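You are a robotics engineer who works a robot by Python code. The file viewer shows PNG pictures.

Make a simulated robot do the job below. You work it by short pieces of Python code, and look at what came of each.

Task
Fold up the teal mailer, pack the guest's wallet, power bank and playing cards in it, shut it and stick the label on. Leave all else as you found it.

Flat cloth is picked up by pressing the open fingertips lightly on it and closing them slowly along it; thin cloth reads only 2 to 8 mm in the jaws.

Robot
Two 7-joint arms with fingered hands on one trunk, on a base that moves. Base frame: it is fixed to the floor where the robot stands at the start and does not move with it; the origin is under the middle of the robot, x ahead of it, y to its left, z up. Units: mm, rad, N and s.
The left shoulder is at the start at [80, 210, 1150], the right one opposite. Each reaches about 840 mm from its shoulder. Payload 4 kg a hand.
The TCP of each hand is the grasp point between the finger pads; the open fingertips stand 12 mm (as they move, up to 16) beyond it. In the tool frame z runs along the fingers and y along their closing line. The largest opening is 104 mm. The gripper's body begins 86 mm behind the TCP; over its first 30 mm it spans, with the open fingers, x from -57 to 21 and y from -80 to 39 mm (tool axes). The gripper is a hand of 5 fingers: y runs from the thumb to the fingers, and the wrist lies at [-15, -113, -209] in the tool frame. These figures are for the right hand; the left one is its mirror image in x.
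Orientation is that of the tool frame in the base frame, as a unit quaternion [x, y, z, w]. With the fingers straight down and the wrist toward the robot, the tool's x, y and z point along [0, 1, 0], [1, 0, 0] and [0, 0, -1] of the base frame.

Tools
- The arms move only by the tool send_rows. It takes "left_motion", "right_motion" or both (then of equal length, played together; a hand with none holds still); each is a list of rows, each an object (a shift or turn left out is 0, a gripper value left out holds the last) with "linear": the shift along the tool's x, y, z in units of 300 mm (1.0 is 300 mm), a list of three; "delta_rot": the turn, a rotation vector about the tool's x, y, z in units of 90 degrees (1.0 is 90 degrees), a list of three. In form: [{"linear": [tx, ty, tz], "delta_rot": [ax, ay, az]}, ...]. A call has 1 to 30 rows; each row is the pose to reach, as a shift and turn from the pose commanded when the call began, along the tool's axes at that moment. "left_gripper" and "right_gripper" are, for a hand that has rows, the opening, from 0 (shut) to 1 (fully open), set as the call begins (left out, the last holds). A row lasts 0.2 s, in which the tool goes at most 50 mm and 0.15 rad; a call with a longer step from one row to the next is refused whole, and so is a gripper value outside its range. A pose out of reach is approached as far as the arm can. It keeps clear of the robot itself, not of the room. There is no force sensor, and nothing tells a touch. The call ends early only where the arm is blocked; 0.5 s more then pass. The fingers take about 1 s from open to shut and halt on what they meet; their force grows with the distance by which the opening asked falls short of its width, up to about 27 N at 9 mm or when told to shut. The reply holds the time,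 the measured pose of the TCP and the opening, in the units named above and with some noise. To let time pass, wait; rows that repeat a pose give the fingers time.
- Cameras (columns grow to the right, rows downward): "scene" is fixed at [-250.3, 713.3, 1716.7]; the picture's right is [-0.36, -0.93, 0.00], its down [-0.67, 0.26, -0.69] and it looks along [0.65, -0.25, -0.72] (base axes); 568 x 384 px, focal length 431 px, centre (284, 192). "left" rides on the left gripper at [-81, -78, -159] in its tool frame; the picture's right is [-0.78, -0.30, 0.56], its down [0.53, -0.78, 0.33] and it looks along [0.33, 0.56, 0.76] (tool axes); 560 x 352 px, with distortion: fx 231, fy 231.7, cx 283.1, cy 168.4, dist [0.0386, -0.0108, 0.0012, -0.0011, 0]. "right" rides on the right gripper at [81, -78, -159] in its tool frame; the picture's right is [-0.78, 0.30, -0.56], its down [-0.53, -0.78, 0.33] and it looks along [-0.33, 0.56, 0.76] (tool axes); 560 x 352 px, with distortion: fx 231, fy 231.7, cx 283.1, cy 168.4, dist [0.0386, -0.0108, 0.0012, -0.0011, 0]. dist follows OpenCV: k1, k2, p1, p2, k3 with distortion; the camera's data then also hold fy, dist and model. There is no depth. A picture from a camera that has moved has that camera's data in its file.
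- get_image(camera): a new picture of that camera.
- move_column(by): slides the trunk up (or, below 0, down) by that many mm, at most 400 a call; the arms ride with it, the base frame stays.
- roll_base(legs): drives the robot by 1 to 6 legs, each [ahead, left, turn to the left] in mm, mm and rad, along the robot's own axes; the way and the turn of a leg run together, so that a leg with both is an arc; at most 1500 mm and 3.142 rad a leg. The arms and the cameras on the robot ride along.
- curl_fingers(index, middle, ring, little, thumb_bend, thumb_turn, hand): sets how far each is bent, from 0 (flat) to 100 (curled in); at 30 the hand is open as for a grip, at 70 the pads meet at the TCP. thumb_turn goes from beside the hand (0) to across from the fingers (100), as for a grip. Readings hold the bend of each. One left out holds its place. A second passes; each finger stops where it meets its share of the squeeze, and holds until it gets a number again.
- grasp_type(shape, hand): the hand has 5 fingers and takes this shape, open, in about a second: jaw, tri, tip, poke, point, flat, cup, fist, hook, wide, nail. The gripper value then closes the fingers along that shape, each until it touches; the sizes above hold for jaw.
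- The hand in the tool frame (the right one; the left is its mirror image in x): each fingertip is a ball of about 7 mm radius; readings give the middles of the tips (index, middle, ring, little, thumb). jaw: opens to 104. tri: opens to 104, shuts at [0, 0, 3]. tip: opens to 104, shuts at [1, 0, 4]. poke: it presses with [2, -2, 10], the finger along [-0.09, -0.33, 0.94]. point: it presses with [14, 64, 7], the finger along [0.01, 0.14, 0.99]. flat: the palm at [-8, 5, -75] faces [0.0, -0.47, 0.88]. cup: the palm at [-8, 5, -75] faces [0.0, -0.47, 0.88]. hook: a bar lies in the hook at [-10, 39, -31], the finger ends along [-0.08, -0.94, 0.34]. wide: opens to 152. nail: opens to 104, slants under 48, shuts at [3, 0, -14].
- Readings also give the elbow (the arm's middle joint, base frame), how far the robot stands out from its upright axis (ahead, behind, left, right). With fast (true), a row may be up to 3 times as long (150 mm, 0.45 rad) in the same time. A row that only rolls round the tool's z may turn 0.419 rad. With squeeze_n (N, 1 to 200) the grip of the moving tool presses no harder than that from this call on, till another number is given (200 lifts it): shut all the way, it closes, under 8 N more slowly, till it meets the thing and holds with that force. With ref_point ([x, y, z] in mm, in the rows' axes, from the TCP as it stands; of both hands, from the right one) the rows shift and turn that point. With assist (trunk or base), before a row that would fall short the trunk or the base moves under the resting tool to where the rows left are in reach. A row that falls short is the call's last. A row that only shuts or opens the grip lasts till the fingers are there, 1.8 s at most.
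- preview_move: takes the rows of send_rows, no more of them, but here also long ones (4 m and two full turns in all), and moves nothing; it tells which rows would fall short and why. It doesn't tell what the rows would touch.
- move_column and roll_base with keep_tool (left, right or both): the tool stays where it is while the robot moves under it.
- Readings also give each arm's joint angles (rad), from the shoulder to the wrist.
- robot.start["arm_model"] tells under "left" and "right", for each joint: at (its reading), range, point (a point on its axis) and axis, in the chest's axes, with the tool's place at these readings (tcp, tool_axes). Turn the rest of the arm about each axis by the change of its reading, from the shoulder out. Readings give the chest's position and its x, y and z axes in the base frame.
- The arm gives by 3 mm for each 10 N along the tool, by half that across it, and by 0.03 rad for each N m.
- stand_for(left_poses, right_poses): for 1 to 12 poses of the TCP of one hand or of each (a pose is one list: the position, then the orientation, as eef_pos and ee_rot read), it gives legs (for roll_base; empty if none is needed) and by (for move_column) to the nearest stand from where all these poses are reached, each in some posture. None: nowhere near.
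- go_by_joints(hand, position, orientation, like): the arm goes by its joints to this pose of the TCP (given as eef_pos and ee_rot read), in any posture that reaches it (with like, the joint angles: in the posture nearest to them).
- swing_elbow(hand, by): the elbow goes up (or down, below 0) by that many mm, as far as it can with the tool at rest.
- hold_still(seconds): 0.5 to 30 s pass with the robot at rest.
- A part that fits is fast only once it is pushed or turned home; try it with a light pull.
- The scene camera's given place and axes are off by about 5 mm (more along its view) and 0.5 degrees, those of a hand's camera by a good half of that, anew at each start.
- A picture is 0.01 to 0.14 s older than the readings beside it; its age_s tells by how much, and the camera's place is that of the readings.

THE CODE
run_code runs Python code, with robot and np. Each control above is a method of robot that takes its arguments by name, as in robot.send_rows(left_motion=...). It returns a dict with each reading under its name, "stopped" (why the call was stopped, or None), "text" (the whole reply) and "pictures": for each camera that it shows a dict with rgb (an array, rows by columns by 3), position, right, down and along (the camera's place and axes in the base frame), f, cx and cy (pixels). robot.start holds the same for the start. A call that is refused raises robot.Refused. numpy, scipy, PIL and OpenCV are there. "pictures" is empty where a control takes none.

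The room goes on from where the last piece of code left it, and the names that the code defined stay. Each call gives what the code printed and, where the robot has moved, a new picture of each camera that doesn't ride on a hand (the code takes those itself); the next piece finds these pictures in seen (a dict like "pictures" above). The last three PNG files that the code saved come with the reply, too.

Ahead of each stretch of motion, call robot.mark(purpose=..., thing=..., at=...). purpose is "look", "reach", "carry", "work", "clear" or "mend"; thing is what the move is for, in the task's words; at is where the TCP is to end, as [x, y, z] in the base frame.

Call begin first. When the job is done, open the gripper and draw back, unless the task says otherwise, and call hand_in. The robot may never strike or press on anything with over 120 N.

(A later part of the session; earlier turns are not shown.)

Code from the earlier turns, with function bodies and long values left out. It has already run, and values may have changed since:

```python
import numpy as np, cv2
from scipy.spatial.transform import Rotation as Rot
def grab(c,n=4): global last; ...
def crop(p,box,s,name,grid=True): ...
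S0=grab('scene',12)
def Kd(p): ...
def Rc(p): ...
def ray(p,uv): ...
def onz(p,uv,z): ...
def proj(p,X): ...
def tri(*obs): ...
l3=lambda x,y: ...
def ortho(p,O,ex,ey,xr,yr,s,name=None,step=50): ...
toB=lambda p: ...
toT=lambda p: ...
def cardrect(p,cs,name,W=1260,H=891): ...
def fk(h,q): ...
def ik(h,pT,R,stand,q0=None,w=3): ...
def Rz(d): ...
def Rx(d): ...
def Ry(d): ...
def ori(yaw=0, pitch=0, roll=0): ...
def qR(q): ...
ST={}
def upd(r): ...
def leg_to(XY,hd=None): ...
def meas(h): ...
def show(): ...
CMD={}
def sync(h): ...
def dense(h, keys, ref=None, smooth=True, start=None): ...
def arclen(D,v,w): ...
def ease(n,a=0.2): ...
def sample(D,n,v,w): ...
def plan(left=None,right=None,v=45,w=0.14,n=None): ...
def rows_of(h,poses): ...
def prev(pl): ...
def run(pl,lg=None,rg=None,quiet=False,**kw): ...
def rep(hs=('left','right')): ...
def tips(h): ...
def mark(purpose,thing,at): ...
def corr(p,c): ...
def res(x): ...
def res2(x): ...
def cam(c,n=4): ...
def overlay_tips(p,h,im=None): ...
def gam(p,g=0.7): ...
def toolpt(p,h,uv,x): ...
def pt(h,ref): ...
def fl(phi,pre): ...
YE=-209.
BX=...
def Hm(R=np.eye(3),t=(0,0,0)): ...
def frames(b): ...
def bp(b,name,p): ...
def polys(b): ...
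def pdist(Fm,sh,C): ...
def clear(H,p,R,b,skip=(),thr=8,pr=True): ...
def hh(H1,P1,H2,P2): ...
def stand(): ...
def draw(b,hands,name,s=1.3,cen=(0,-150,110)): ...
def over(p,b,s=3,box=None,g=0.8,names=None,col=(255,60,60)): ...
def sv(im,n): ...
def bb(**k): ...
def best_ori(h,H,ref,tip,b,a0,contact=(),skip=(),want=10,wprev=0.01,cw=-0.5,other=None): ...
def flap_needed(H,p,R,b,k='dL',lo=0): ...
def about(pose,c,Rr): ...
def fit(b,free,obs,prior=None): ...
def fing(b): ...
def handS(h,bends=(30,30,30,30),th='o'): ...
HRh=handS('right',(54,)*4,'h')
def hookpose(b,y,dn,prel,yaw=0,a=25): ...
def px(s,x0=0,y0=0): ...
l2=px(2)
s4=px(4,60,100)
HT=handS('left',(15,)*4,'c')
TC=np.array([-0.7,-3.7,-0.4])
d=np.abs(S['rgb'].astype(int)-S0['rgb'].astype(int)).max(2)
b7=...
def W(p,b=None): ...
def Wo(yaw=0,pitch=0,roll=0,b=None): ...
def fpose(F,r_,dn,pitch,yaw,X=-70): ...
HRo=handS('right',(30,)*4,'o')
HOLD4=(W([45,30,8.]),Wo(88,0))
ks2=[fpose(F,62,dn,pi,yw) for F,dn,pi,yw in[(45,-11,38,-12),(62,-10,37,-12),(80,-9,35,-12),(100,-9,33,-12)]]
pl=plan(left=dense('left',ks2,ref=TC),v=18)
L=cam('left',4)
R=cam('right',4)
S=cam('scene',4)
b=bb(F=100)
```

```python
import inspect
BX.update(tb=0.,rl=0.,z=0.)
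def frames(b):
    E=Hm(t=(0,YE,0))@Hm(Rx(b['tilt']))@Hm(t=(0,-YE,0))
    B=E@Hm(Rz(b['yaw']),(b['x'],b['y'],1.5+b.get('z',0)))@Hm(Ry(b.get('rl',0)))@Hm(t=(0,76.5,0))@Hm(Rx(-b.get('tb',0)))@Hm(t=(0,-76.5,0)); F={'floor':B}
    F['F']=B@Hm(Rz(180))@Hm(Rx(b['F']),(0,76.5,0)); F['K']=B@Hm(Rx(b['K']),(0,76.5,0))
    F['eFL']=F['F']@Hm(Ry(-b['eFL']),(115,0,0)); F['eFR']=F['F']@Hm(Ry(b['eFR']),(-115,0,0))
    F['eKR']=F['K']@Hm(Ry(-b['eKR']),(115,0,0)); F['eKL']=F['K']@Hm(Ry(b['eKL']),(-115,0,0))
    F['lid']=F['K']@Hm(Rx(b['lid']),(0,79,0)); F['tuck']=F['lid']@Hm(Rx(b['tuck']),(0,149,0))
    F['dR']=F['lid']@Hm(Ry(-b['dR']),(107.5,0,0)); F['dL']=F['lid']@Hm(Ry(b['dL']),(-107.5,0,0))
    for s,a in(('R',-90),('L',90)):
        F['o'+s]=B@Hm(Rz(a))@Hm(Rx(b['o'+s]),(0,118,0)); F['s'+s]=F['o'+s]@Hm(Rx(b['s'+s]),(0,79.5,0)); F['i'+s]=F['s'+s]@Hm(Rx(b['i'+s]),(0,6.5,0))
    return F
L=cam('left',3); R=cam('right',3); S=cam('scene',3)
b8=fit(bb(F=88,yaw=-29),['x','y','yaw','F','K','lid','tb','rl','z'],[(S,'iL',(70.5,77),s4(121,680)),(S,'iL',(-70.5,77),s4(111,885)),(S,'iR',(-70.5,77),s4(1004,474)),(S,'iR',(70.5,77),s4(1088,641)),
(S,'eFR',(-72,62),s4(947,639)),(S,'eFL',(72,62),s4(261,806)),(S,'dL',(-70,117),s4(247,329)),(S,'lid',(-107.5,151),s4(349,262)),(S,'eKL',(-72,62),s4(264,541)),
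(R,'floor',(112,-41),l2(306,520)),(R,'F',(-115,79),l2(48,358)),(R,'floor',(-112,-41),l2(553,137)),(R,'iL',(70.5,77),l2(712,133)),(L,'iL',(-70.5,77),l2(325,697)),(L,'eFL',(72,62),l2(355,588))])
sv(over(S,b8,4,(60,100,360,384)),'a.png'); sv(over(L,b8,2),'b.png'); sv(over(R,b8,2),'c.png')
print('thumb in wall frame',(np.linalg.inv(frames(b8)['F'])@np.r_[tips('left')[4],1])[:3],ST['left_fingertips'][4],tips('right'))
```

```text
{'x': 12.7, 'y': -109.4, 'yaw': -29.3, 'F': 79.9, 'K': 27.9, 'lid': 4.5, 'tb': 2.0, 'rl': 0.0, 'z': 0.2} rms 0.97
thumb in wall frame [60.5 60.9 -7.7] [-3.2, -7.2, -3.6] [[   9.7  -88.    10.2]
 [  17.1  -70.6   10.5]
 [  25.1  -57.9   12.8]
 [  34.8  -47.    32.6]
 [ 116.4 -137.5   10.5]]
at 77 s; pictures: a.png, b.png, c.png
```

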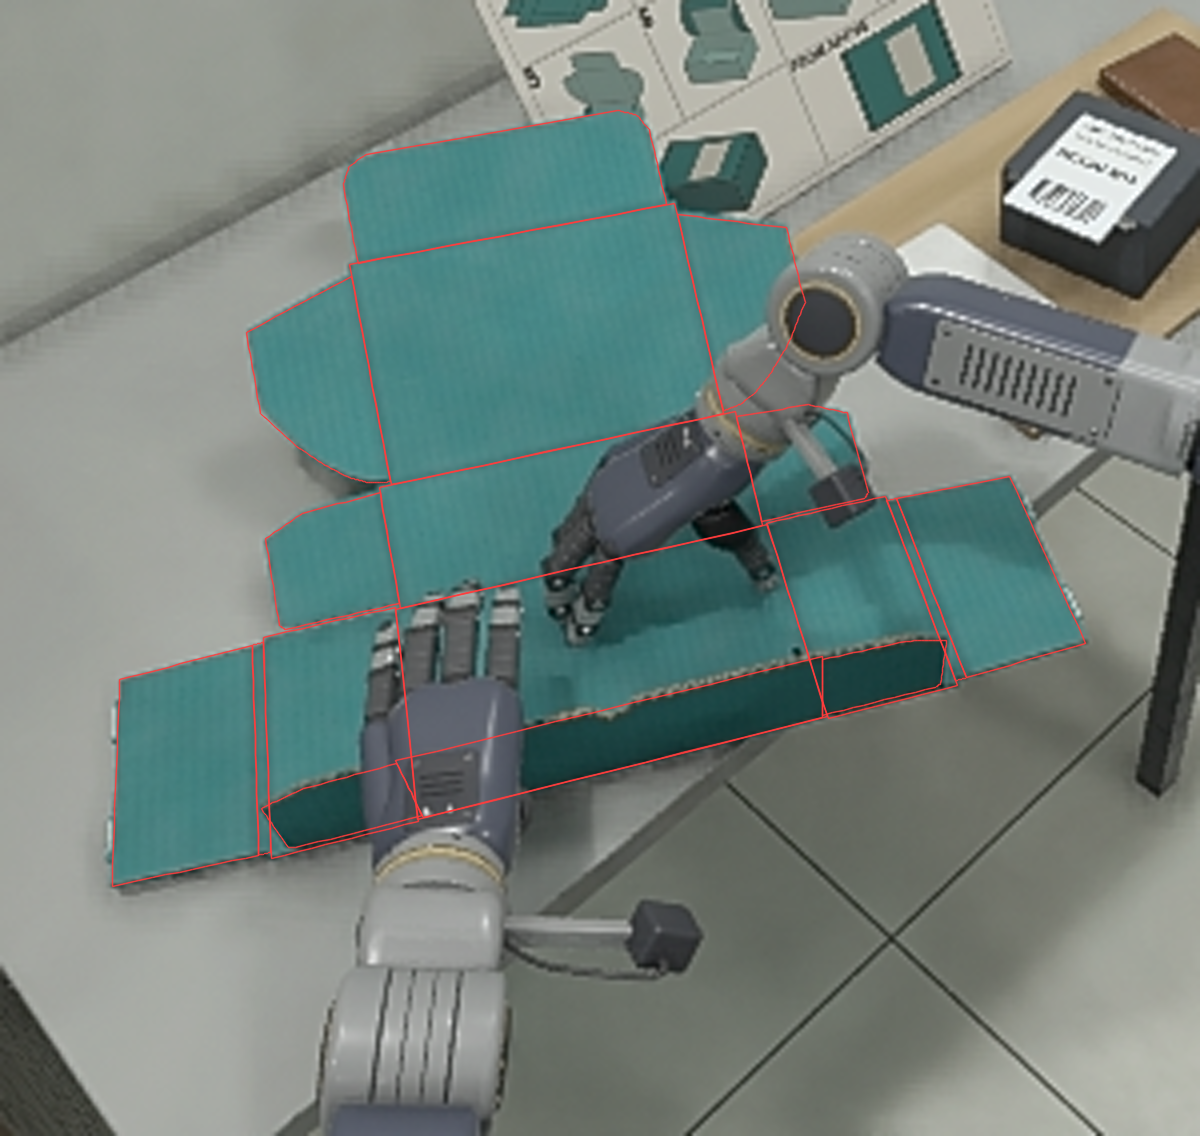

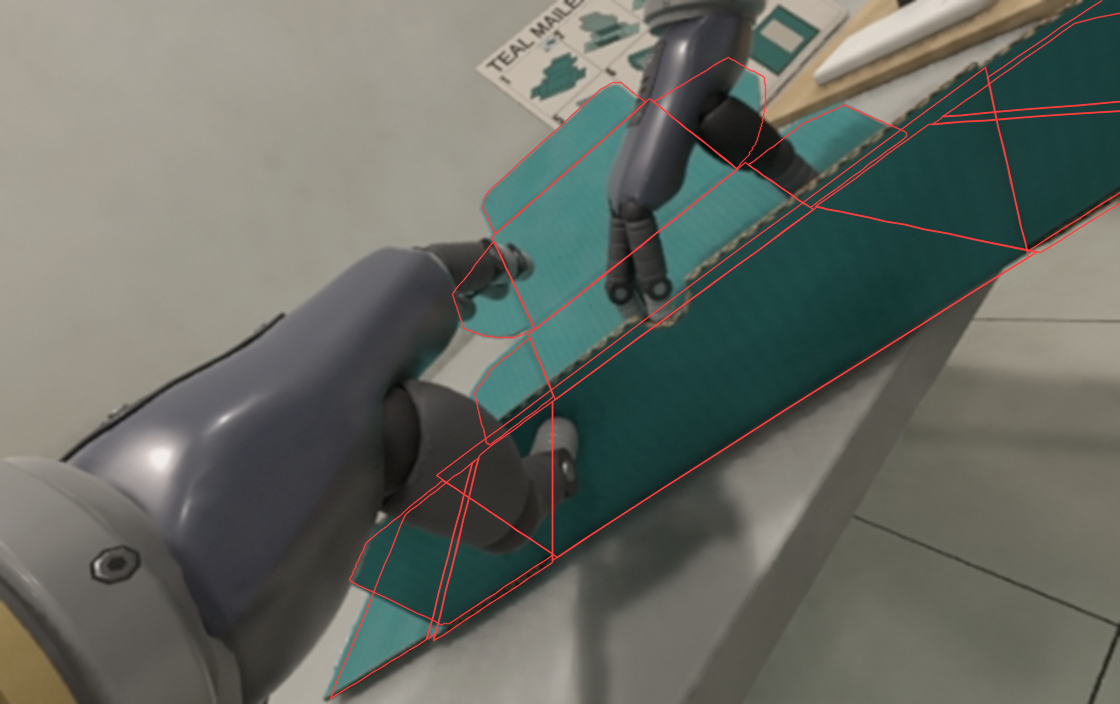

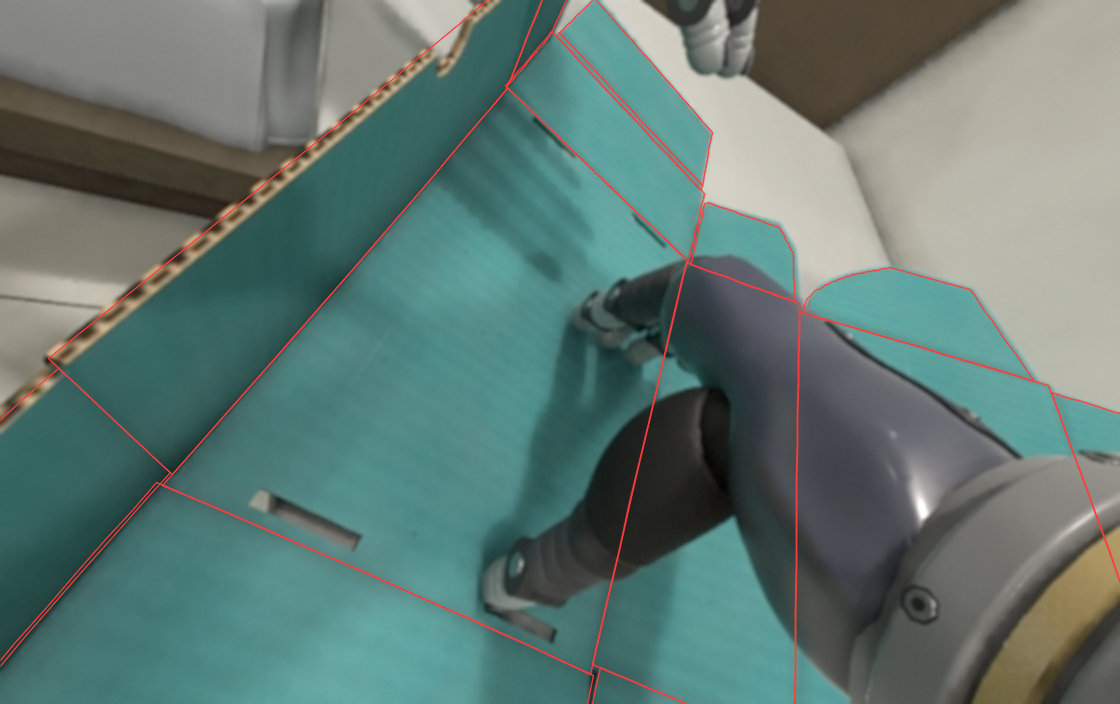

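```python
BX.update(b8); BX.update(tb=0,rl=0,z=0); TC=np.array([-2,-5,-2.])
th=tips('right')[4]; ax=CMD['right'][1][:,0]
HOLD5=about(CMD['right'],th,Rot.from_rotvec(np.radians(2.2)*ax).as_matrix())
print((HOLD5[0]+HOLD5[1]@[0,59,3])-(CMD['right'][0]+CMD['right'][1]@[0,59,3]))
if (HOLD5[0]-CMD['right'][0])[2]>0: HOLD5=about(CMD['right'],th,Rot.from_rotvec(-np.radians(2.2)*ax).as_matrix())
HOLD5=(HOLD5[0]+[0,0,-1],HOLD5[1]); print(HOLD5[0]-CMD['right'][0])
ks2=[fpose(F,64,-8,pi,yw,X) for F,pi,yw,X in[(84,32,-2,-48),(95,30,5,-36),(112,27,11,-28),(130,24,14,-26)]]
pl=plan(left=dense('left',ks2,ref=TC),v=18,w=0.1); pl['left']=[CMD['left']]+pl['left']; pl['right']=[HOLD5]*len(pl['left'])
print([hh(HT,P_,HRo,meas('right'))[0] for P_ in pl['left']]); prev(pl)
mark('work','teal mailer',pl['left'][-1][0])
r=run(pl); print(tips('right'),ST['left_fingertips'][4])
L=cam('left',3); R=cam('right',3); S=cam('scene',3); b=bb(F=130)
sv(over(S,b,4,(60,100,360,384)),'a.png'); sv(over(L,b,2),'b.png'); sv(over(R,b,2),'c.png')
```

```text
[ 0.3 -0.1 -4.5]
[ 0.1 -0.1 -3.2]
[61, 59, 54, 48, 43, 41, 38]
preview 7 rows: every row is in reach
left fingertips at the last pose, as now bent (base frame): [[402.0, 699.0, 936.0], [405.0, 719.0, 934.0], [396.0, 737.0, 938.0], [373.0, 755.0, 948.0], [323.0, 697.0, 899.0]]
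right fingertips at the last pose, as now bent (base frame): [[381.0, 674.0, 841.0], [398.0, 674.0, 840.0], [415.0, 673.0, 843.0], [430.0, 670.0, 863.0], [381.0, 555.0, 848.0]]
  >> ["left joints allow a turn about the tool's z of: [3.491, -2.967]", "right joints allow a turn about the tool's z of: [1.92, -0.698]"]
left at [ -28.9 -127.7   56.9] err [ 1.9 -0.5  1. ] rot err deg [ 0.   0.3 -0. ] w 70.4 elb [-297.6 -507.7  111.3] q [0.5, 0.64, -1.18, 1.59, 0.04, -0.89, 0.63]
right at [  64.2 -109.7   13. ] err [-1.4  1.6  8.2] rot err deg [ 1.2  1.3 -0.4] w 98.0 elb [ 307.3 -418.1  187.1] q [0.29, 1.0, -0.96, 0.94, 1.17, -1.14, -0.73]
[[   9.6  -87.9    9.3]
 [  16.7  -72.7    9.1]
 [  24.8  -57.8   11.9]
 [  34.1  -46.7   31.8]
 [ 117.7 -137.5   12.4]] [-6.9, -5.9, -8.3]
at 79 s; pictures: scene, a.png, b.png, c.png
```

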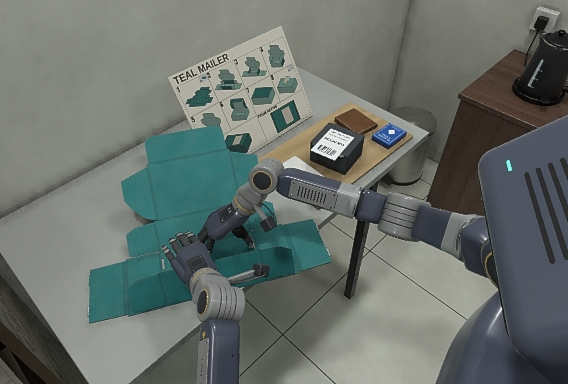

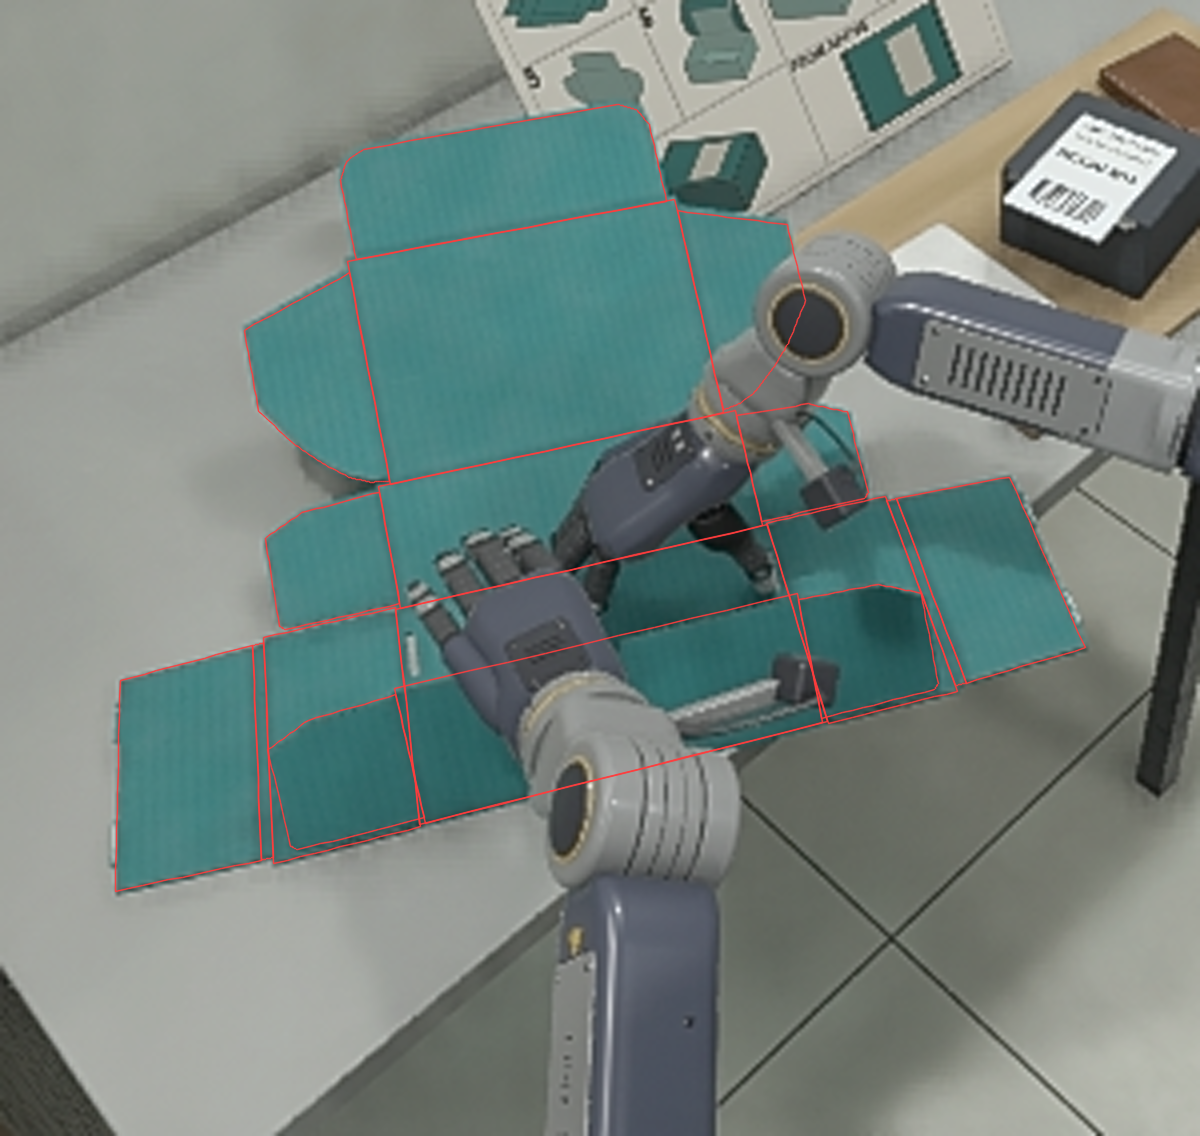

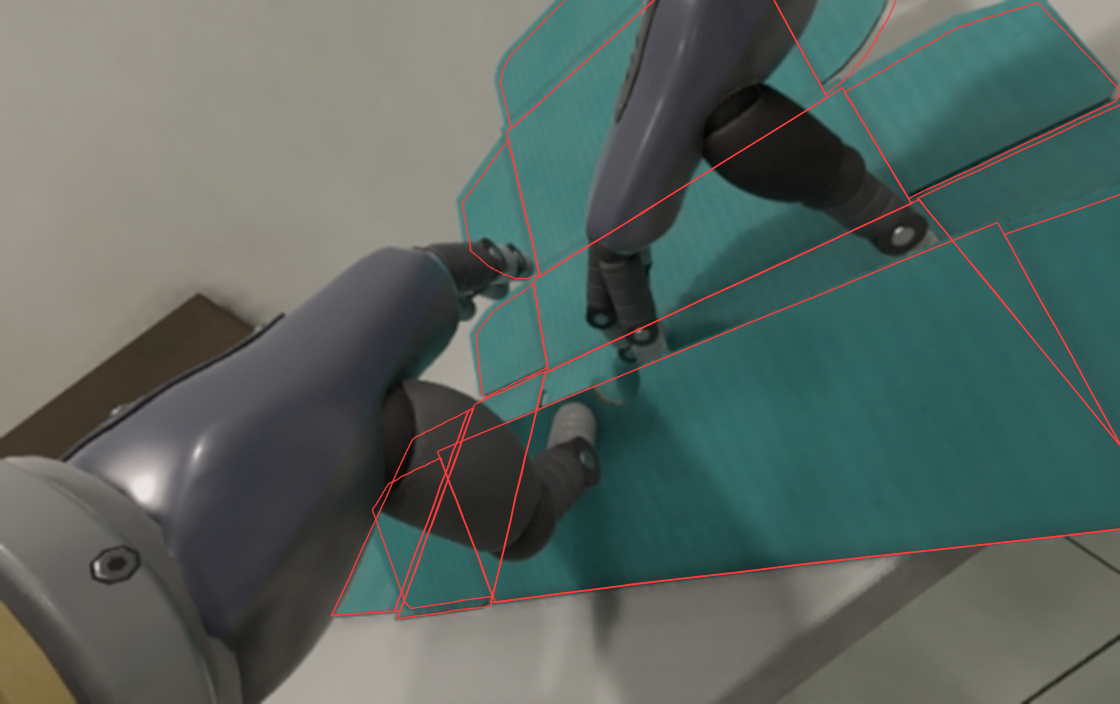

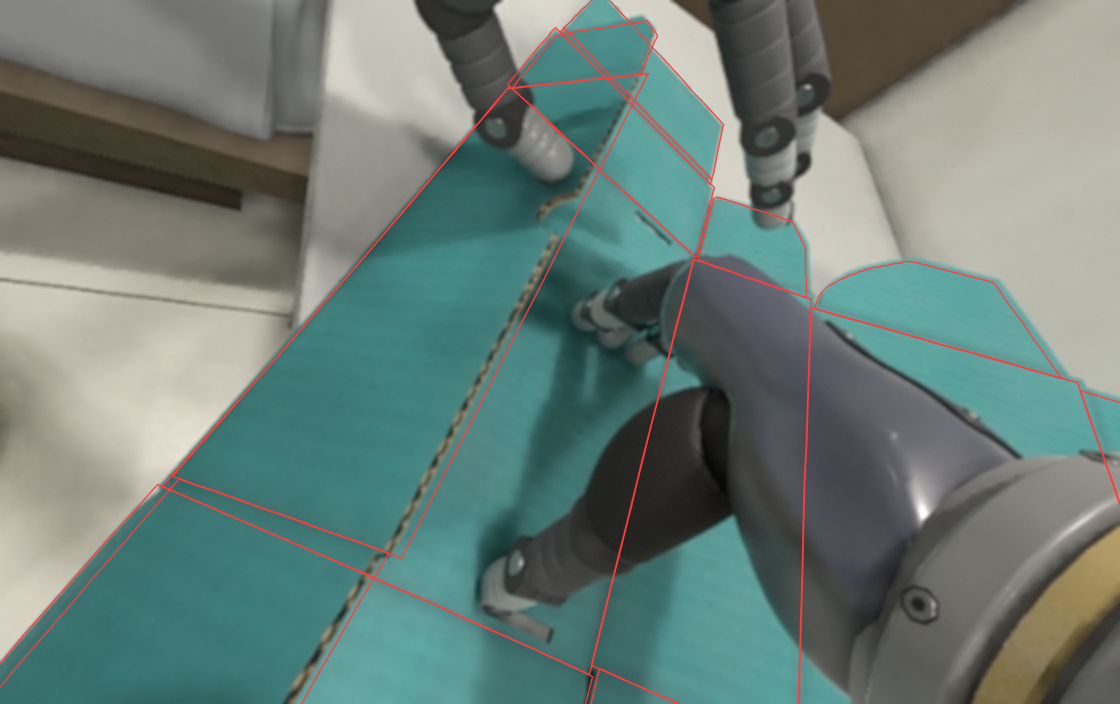

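```python
TC=np.array([-6,-6,-9.])
print(clear(HRo,*meas('right'),bb(F=150),skip=('floor',),thr=15),clear(HRo,*meas('right'),bb(F=175),skip=('floor',),thr=15))
ks2=[fpose(F,r_,-8,pi,yw,X) for F,r_,pi,yw,X in[(140,61,22,15,-29),(158,58,20,17,-31),(176,57,19,19,-32)]]
pl=plan(left=dense('left',ks2,ref=TC),v=14,w=0.1)
print([hh(HT,P_,HRo,meas('right'))[0] for P_ in pl['left']],clear(HT,*pl['left'][-1],bb(F=176),thr=15))
mark('work','teal mailer',pl['left'][-1][0])
r=run(pl); print(ST['left_fingertips'][4])
L=cam('left',3); R=cam('right',3); b=bb(F=172)
sv(over(L,b,2),'b.png'); sv(over(R,b,2),'c.png')
```

```text
F:14(index1) oR:7(thumb3) table:1(index3) F:7(index3) oR:7(thumb3) table:1(index3)
[37, 36, 32, 27, 24] floor:-9(thumb3) F:-9(thumb3) table:-7(thumb3)
  >> ["left joints allow a turn about the tool's z of: [2.269, -2.269]"]
left at [ -28.9 -105.9   21.9] err [ 0.6 -4.  15. ] rot err deg [ 1.6 -0.9 -0.5] w 58.3 elb [-282.6 -490.   122.7] q [0.39, 0.68, -1.13, 1.41, 0.0, -0.87, 0.74]
[-8.7, 7.0, -19.4]
at 81 s; pictures: scene, b.png, c.png
```

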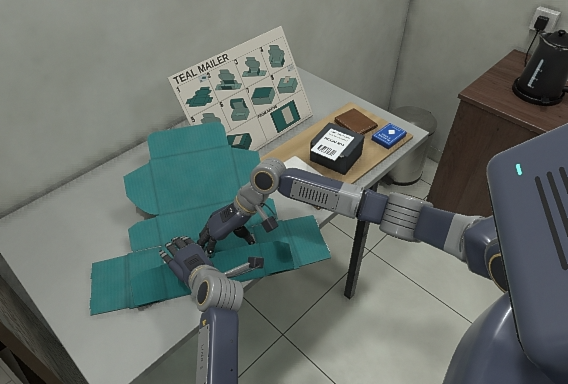

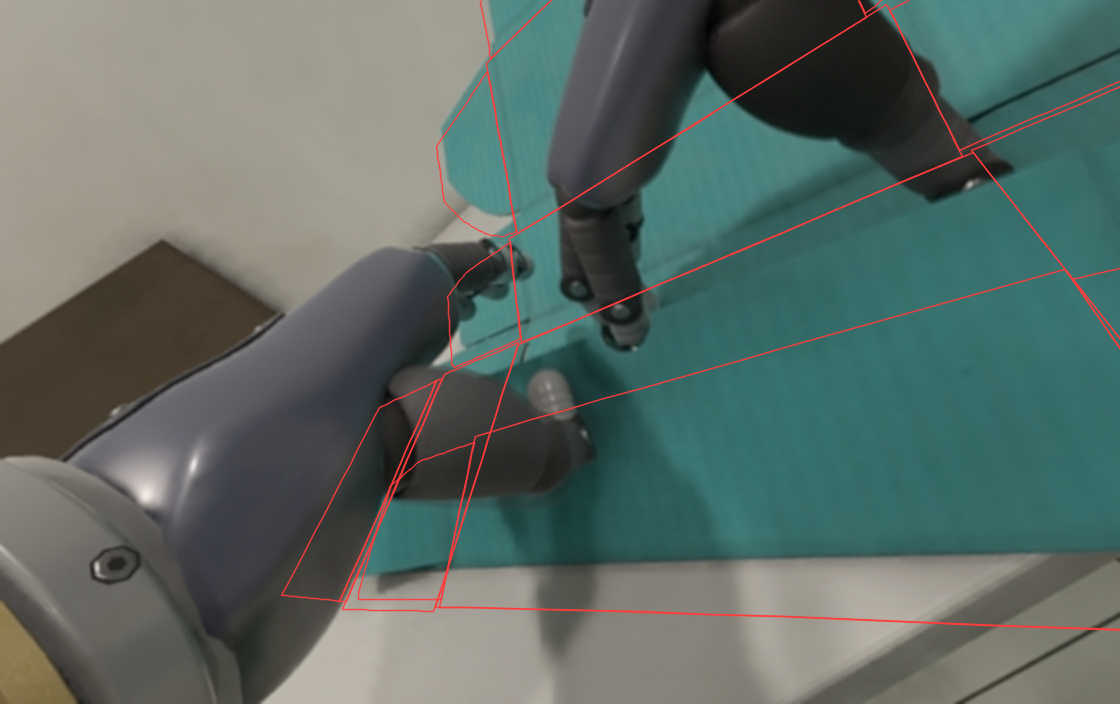

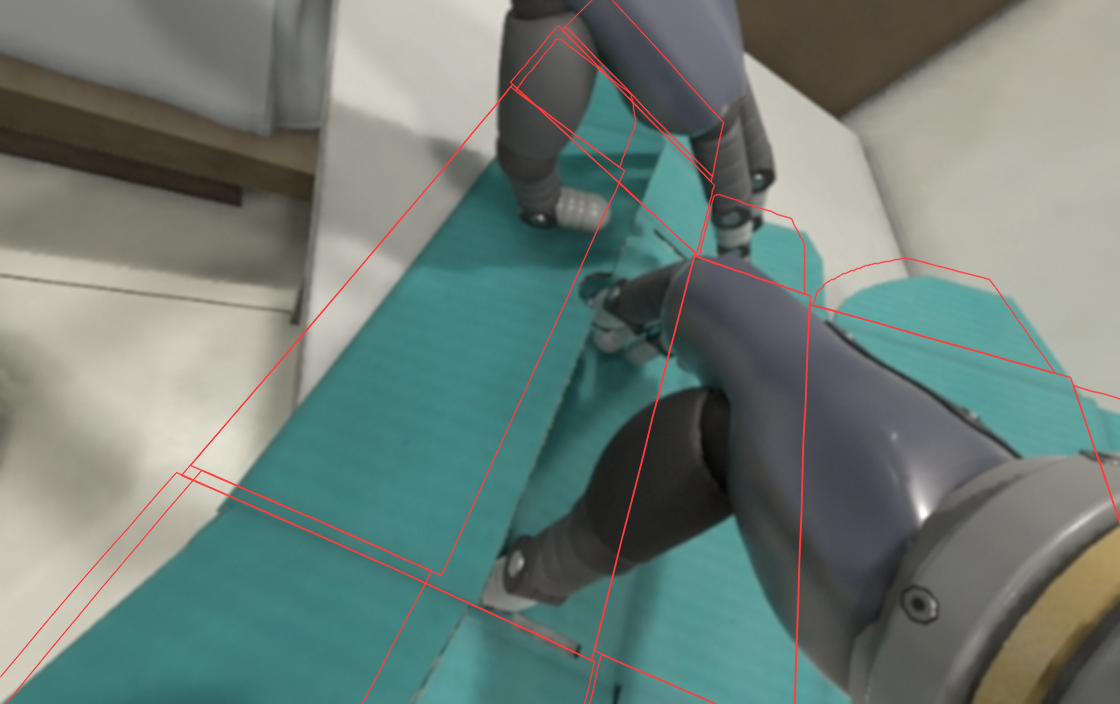

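```python
S=cam('scene',3)
b9=fit(bb(F=165,y=-100,x=17),['x','y','yaw','F','tb'],[(R,'floor',(112,41),l2(548,636)),(R,'F',(-115,0),l2(220,511)),(R,'F',(-115,79),l2(467,613)),(R,'floor',(-112,41),l2(669,243)),(R,'eKL',(-72,62),l2(806,232)),(L,'dL',(-70,117),l2(441,123)),(L,'F',(-115,79),l2(1082,143))])
BX.update(x=b9['x'],y=b9['y'],yaw=b9['yaw'])
TC=np.array([-1,-4,-1.]); p,R_=CMD['left']
ks=[fpose(160,54,-20,20,17,-31),fpose(130,56,-16,24,13,-34),fpose(100,58,-16,30,8,-40),fpose(72,60,-16,34,3,-46)]
pl=plan(left=dense('left',ks,ref=TC),v=22,w=0.1); pl['right']=[(HOLD4[0]+[0,0,1],HOLD4[1])]*len(pl['left'])
mark('clear','teal mailer',pl['left'][-1][0])
r=run(pl); print(ST['left_fingertips'][4])
L=cam('left',3); R=cam('right',3); S=cam('scene',3); b=bb(F=85)
sv(over(S,b,4,(60,100,360,384)),'a.png'); sv(over(L,b,2),'b.png'); sv(over(R,b,2),'c.png')
```

```text
{'x': 24.8, 'y': -100.7, 'yaw': -28.9, 'F': 143.2, 'tb': -0.4} rms 2.68
  >> ["left joints allow a turn about the tool's z of: [5.411, -4.363]", "right joints allow a turn about the tool's z of: [2.618, -0.698]"]
left at [ -69.1 -168.3   54.4] err [-1.2  2.9 -0.6] rot err deg [ 0.1  0.2 -0.1] w 66.4 elb [-341.2 -594.7   97.9] q [1.08, 0.53, -1.56, 1.75, 0.3, -0.5, 0.24]
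right at [  64.7 -111.    11.3] err [-0.8  0.2  2.3] rot err deg [ 0.2  0.8 -0.2] w 98.2 elb [ 308.4 -420.2  185.7] q [0.3, 0.99, -0.95, 0.94, 1.18, -1.14, -0.75]
[-9.2, -0.6, -7.8]
at 84 s; pictures: scene, a.png, b.png, c.png
```

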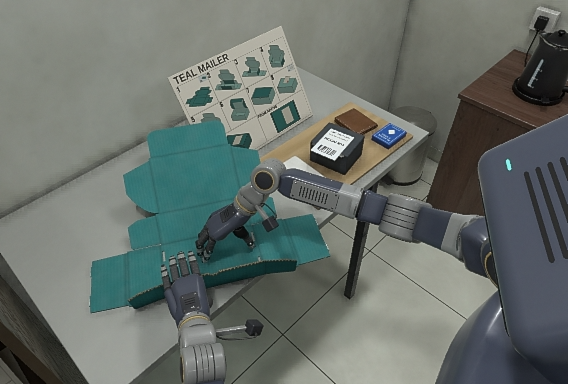

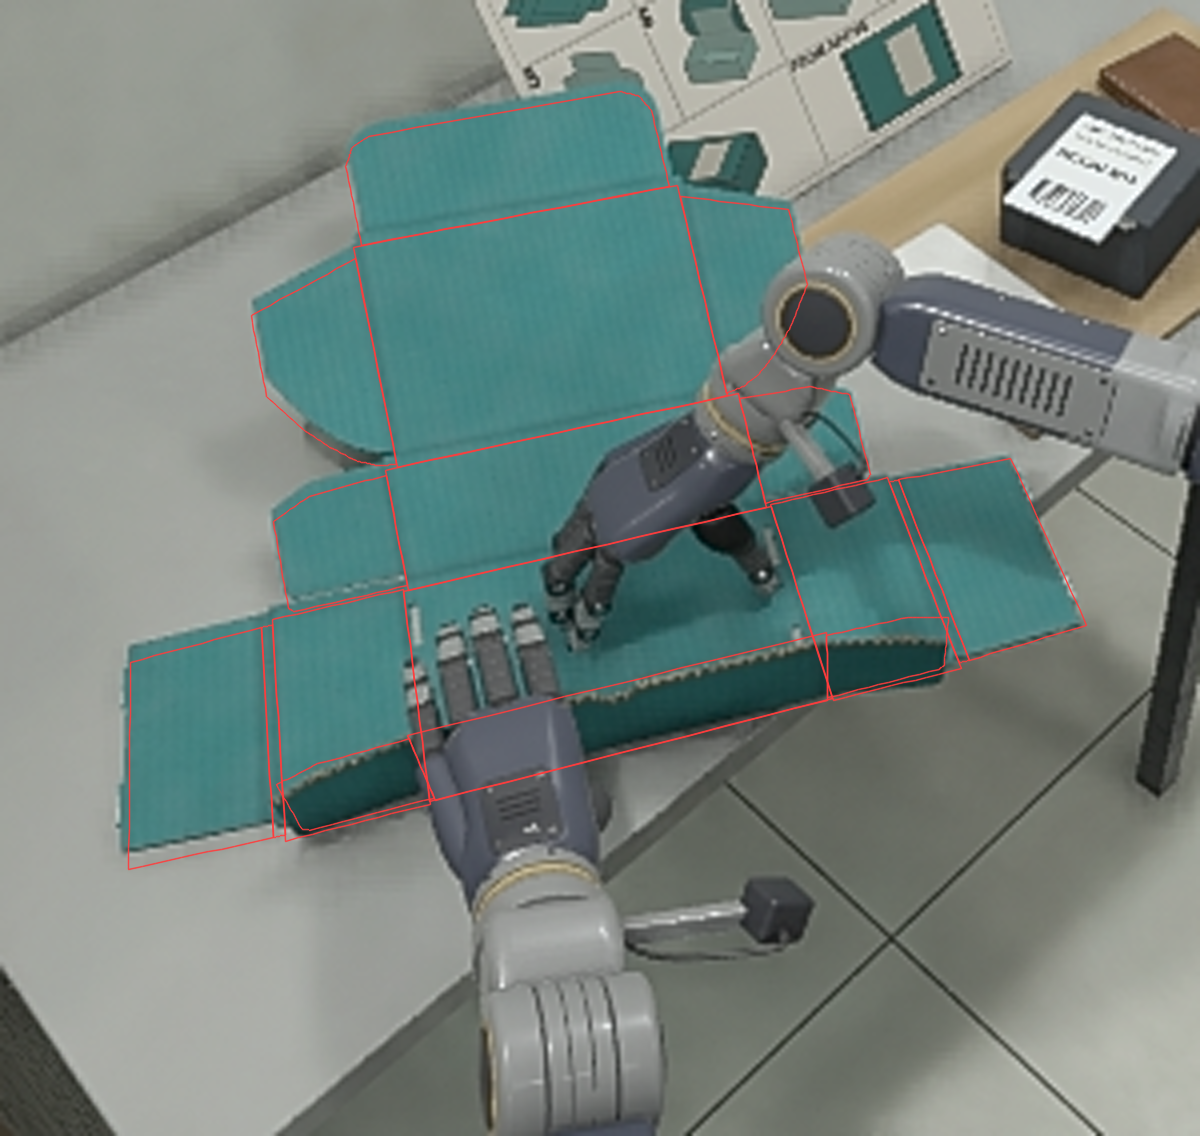

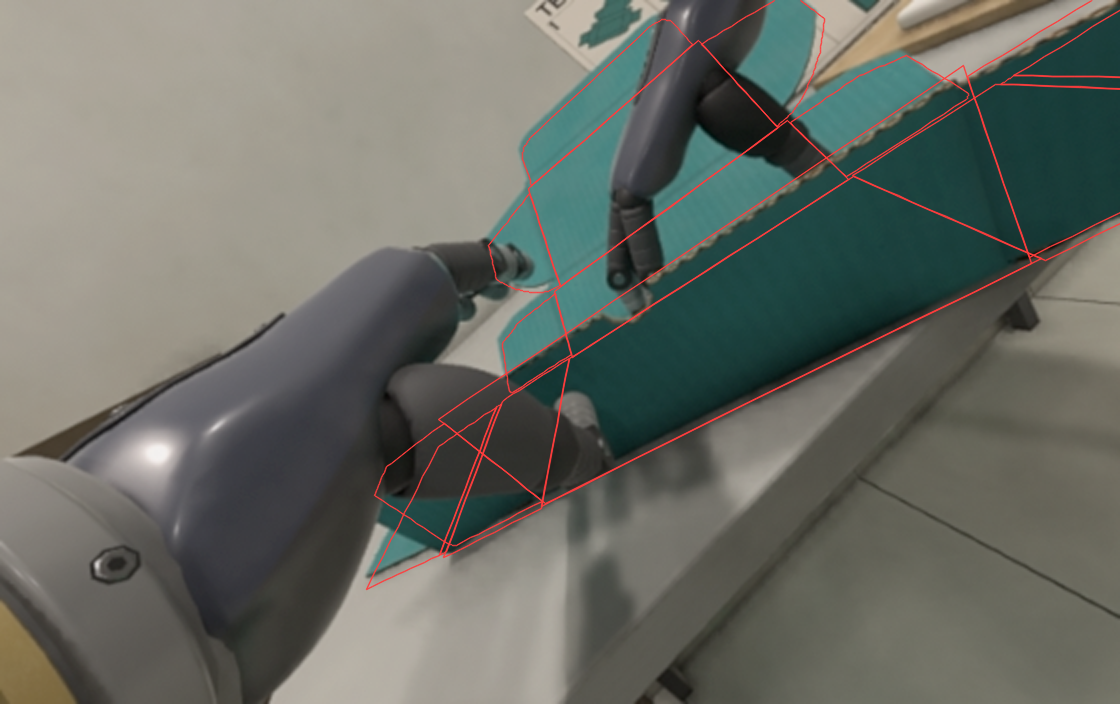

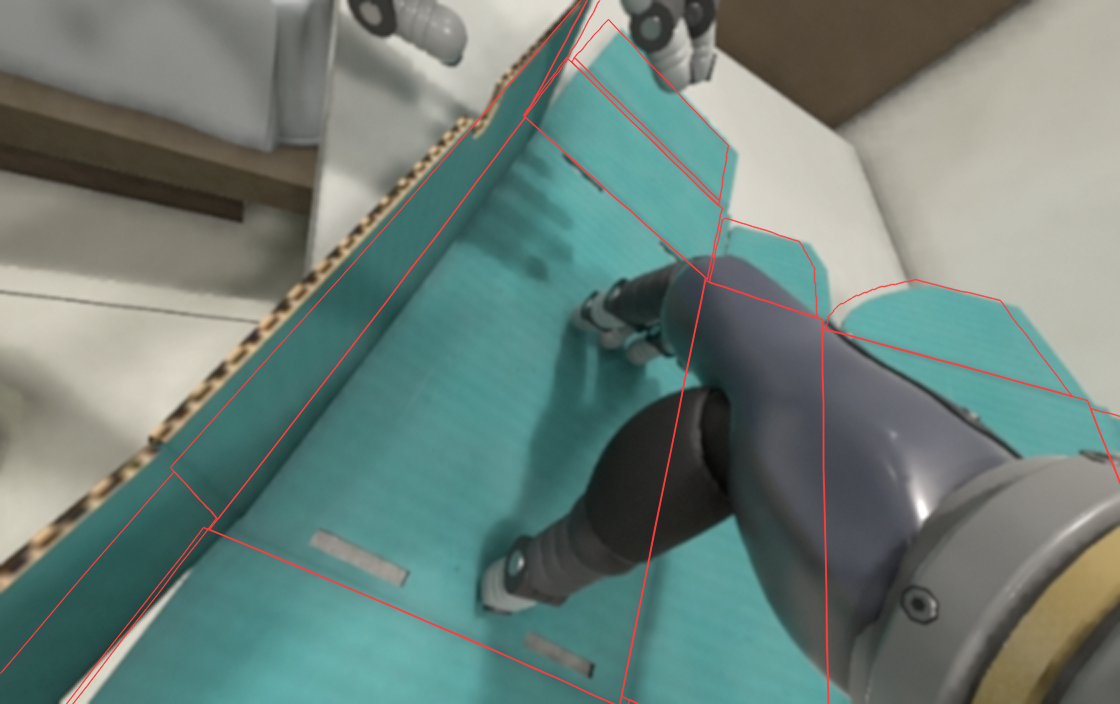

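```python
b10=fit(bb(F=80,eFL=-8,eFR=-8),['x','y','yaw','F','eFL','eFR','K','lid'],[(S,'iL',(70.5,77),s4(129,647)),(S,'iL',(-70.5,77),s4(121,852)),(S,'iR',(-70.5,77),s4(1011,455)),(S,'iR',(70.5,77),s4(1086,623)),
(S,'eFR',(-72,62),s4(948,641)),(S,'eFL',(72,62),s4(274,803)),(S,'dL',(-70,117),s4(252,299)),(S,'lid',(-107.5,151),s4(355,232)),(S,'eKL',(-72,62),s4(271,510)),(S,'floor',(-112,41),s4(415,626)),
(R,'floor',(112,-41),l2(358,557)),(R,'floor',(112,41),l2(559,654)),(R,'F',(-115,79),l2(154,441)),(R,'floor',(-112,-41),l2(583,174)),(R,'iL',(70.5,77),l2(738,153)),(R,'eKL',(-72,62),l2(808,244)),(R,'dL',(-70,117),l2(1014,303)),(L,'iL',(-70.5,77),l2(366,576)),(L,'F',(-115,79),l2(953,85)),(L,'dL',(-70,117),l2(487,235))])
BX.update(b10)
sv(over(S,BX,4,(60,10,360,384)),'a.png'); sv(over(L,BX,2),'b.png'); sv(over(R,BX,2),'c.png')
print(polys(BX)['tuck'].round(),polys(BX)['iR'].round())
```

```text
{'x': 26.4, 'y': -95.1, 'yaw': -29.8, 'F': 79.0, 'eFL': -9.2, 'eFR': -8.5, 'K': 31.6, 'lid': 1.7} rms 1.19
[[ 71. 189. 125.]
 [248.  87. 125.]
 [271. 127. 155.]
 [271. 139. 161.]
 [263. 149. 165.]
 [117. 233. 165.]
 [104. 234. 161.]
 [ 94. 228. 155.]] [[ 240. -132.    2.]
 [ 167. -261.    2.]
 [ 235. -296.    2.]
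 [ 305. -174.    2.]]
at 84 s; pictures: a.png, b.png, c.png
```

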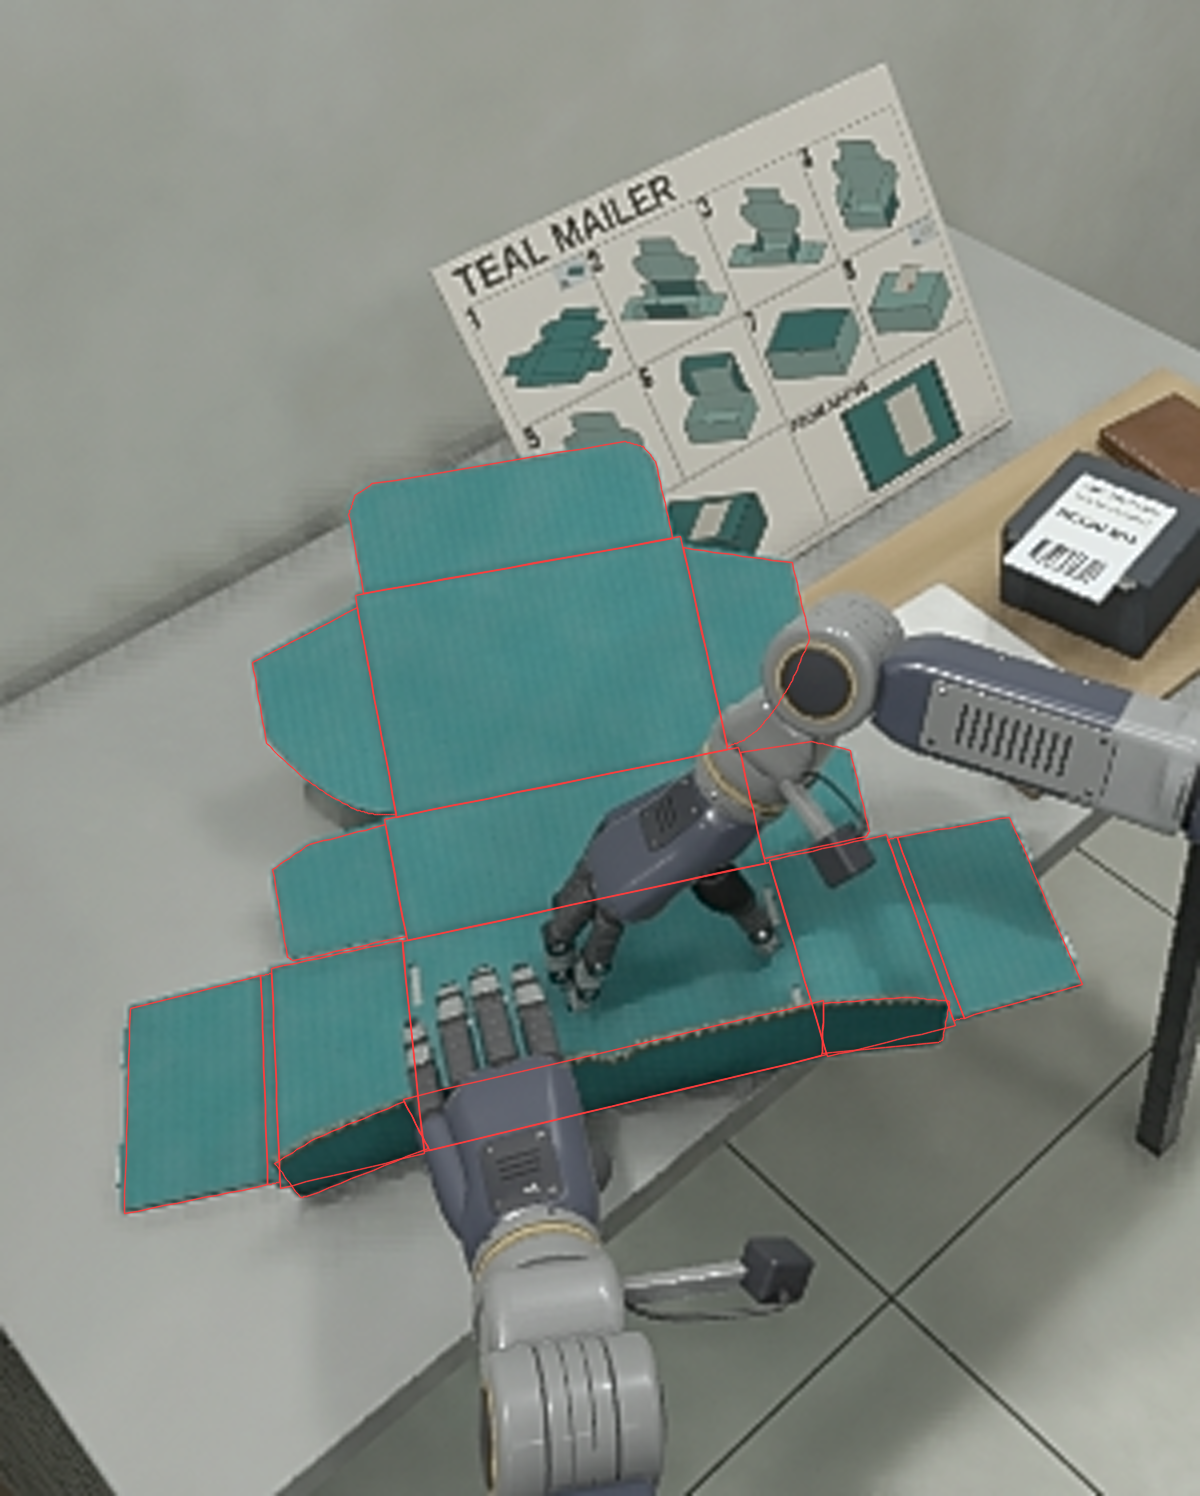

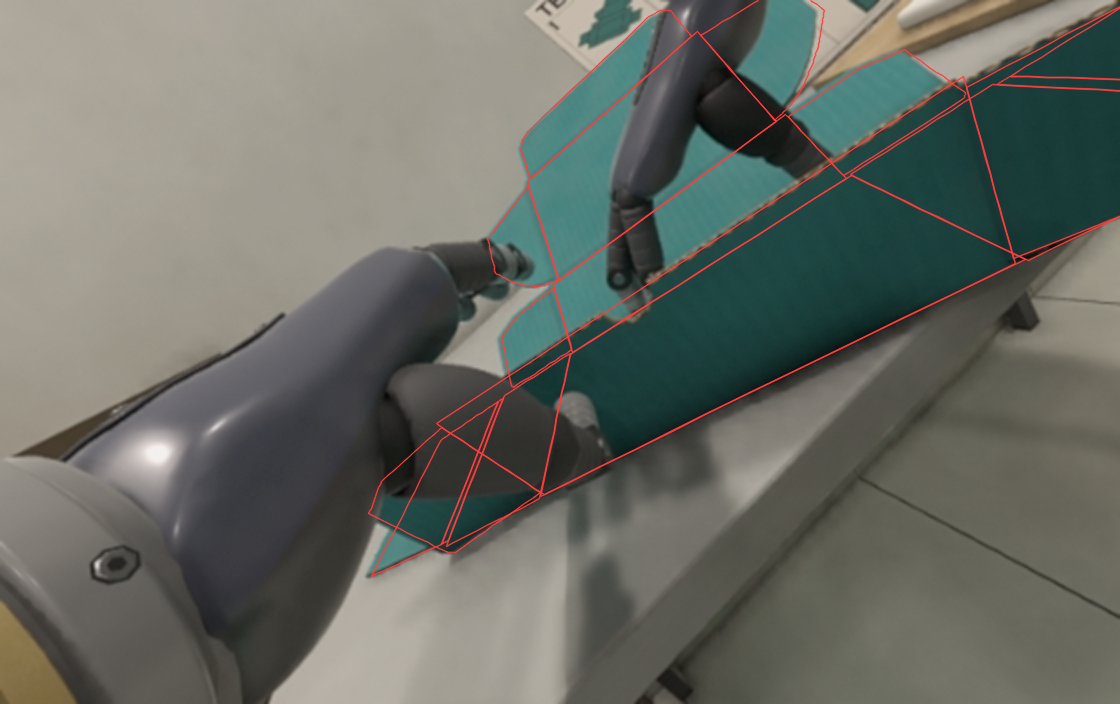

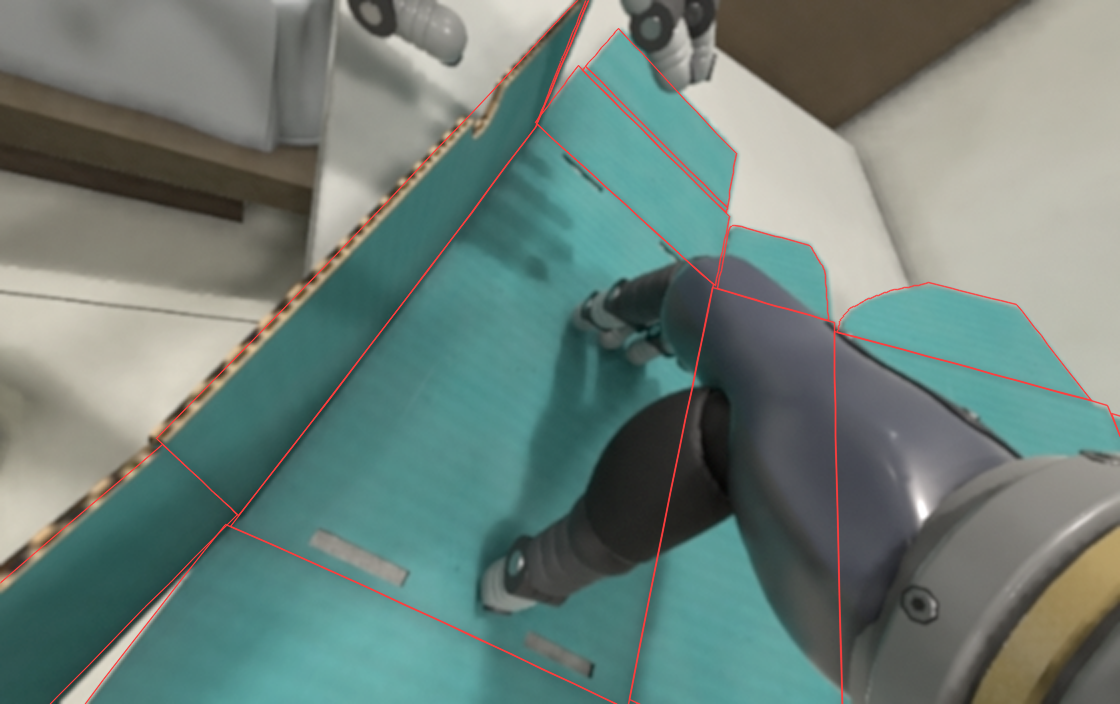

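```python
BX.update(K=33,lid=0)
HLj=handS('left',(30,)*4,'o')
HOLDL=(W([-236,0,7.]),Wo(6,-1.5))
FR=np.array([6,30,4.])
def fork(K,ld,y,dn,pitch,yaw,roll=0,a=30):
    b=bb(K=K,lid=ld); return bp(b,'lid',(107.5+a,y,dn)),Wo(yaw,pitch,roll),b
st=stand()+[0,40,0]
q,e,pts=ik('left',*HOLDL,st); print('hold',q.round(2).tolist(),round(e),pts[3],pts[5])
q0=np.array(ST['right_joint angles'])
for a in [(33,0,150,10,-18,8,5),(33,0,140,-16,-18,8,5),(33,0,112,-16,-16,8,5),(55,4,112,-11,-8,10,6),(85,6,112,-9,2,16,8),(112,7,112,-9,10,26,8),(138,8,112,-9,16,36,8)]:
    tip,R_,b=fork(*a); p=tip-R_@FR
    q0,e,pts=ik('right',p,R_,st,q0); print(a[0],tip,clear(HRh,p,R_,b,thr=15),'|',q0.round(2).tolist(),round(e),pts[3],pts[5],'| L:',clear(HLj,*HOLDL,b,skip=('iL','sL','oL'),thr=20))
draw(b,[(HLj,HOLDL,(200,0,0)),(HRh,(p,R_),(0,0,200))],'c.png',s=1.1,cen=(0,-150,130))
```

```text
hold [0.31, 1.09, -0.83, 0.64, 0.9, -0.96, -0.33] 0 [-291.9 -365.7  208.4] [-235.6  -70.5  219.1]
33 [276.5  64.9 134.6] dR:12(index3) | [0.15, 1.54, -0.5, 0.15, 0.49, -1.32, 0.32] 0 [ 275.9 -313.9  332.2] [289.7 -17.1 378.9] | L: table:-6(index3)
33 [279.4  69.9 107.4] dR:8(index3) | [0.12, 1.54, -0.04, 0.03, 0.04, -1.23, 0.28] 1 [ 258.1 -311.4  330.1] [292.4 -13.4 351.5] | L: table:-6(index3)
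33 [267.7  49.5  92.1] dR:-6(index2) | [0.31, 1.4, -1.03, 0.49, 0.91, -1.3, 0.52] 0 [ 327.7 -333.9  297.1] [277.5 -39.7 333.9] | L: table:-6(index3)
55 [239.6   0.5 156.6] dR:-4(index2) | [0.58, 1.46, -1.29, 1.11, 1.03, -1.36, 0.87] 0 [ 400.  -369.4  320.1] [ 244.  -120.5  384.2] | L: table:-6(index3)
85 [190.7 -84.9 192.3] dR:-2(index3) | [0.78, 1.49, -1.37, 1.69, 0.95, -1.38, 1.19] 0 [ 445.3 -409.2  330.7] [ 203.1 -243.3  395.5] | L: table:-6(index3)
112 [ 146.  -163.   177.1] dR:-2(index3) | [0.88, 1.4, -1.48, 2.09, 0.72, -1.37, 1.33] 0 [ 462.4 -435.9  306.6] [ 180.7 -344.   357.4] | L: table:-6(index3)
138 [ 110.9 -224.2  124.5] dR:-1(index3) | [1.07, 0.88, -1.69, 2.29, 0.23, -1.33, 1.07] 0 [ 435.8 -513.1  170.5] [ 175.8 -414.9  285.4] | L: table:-6(index3)
at 84 s; pictures: c.png
```

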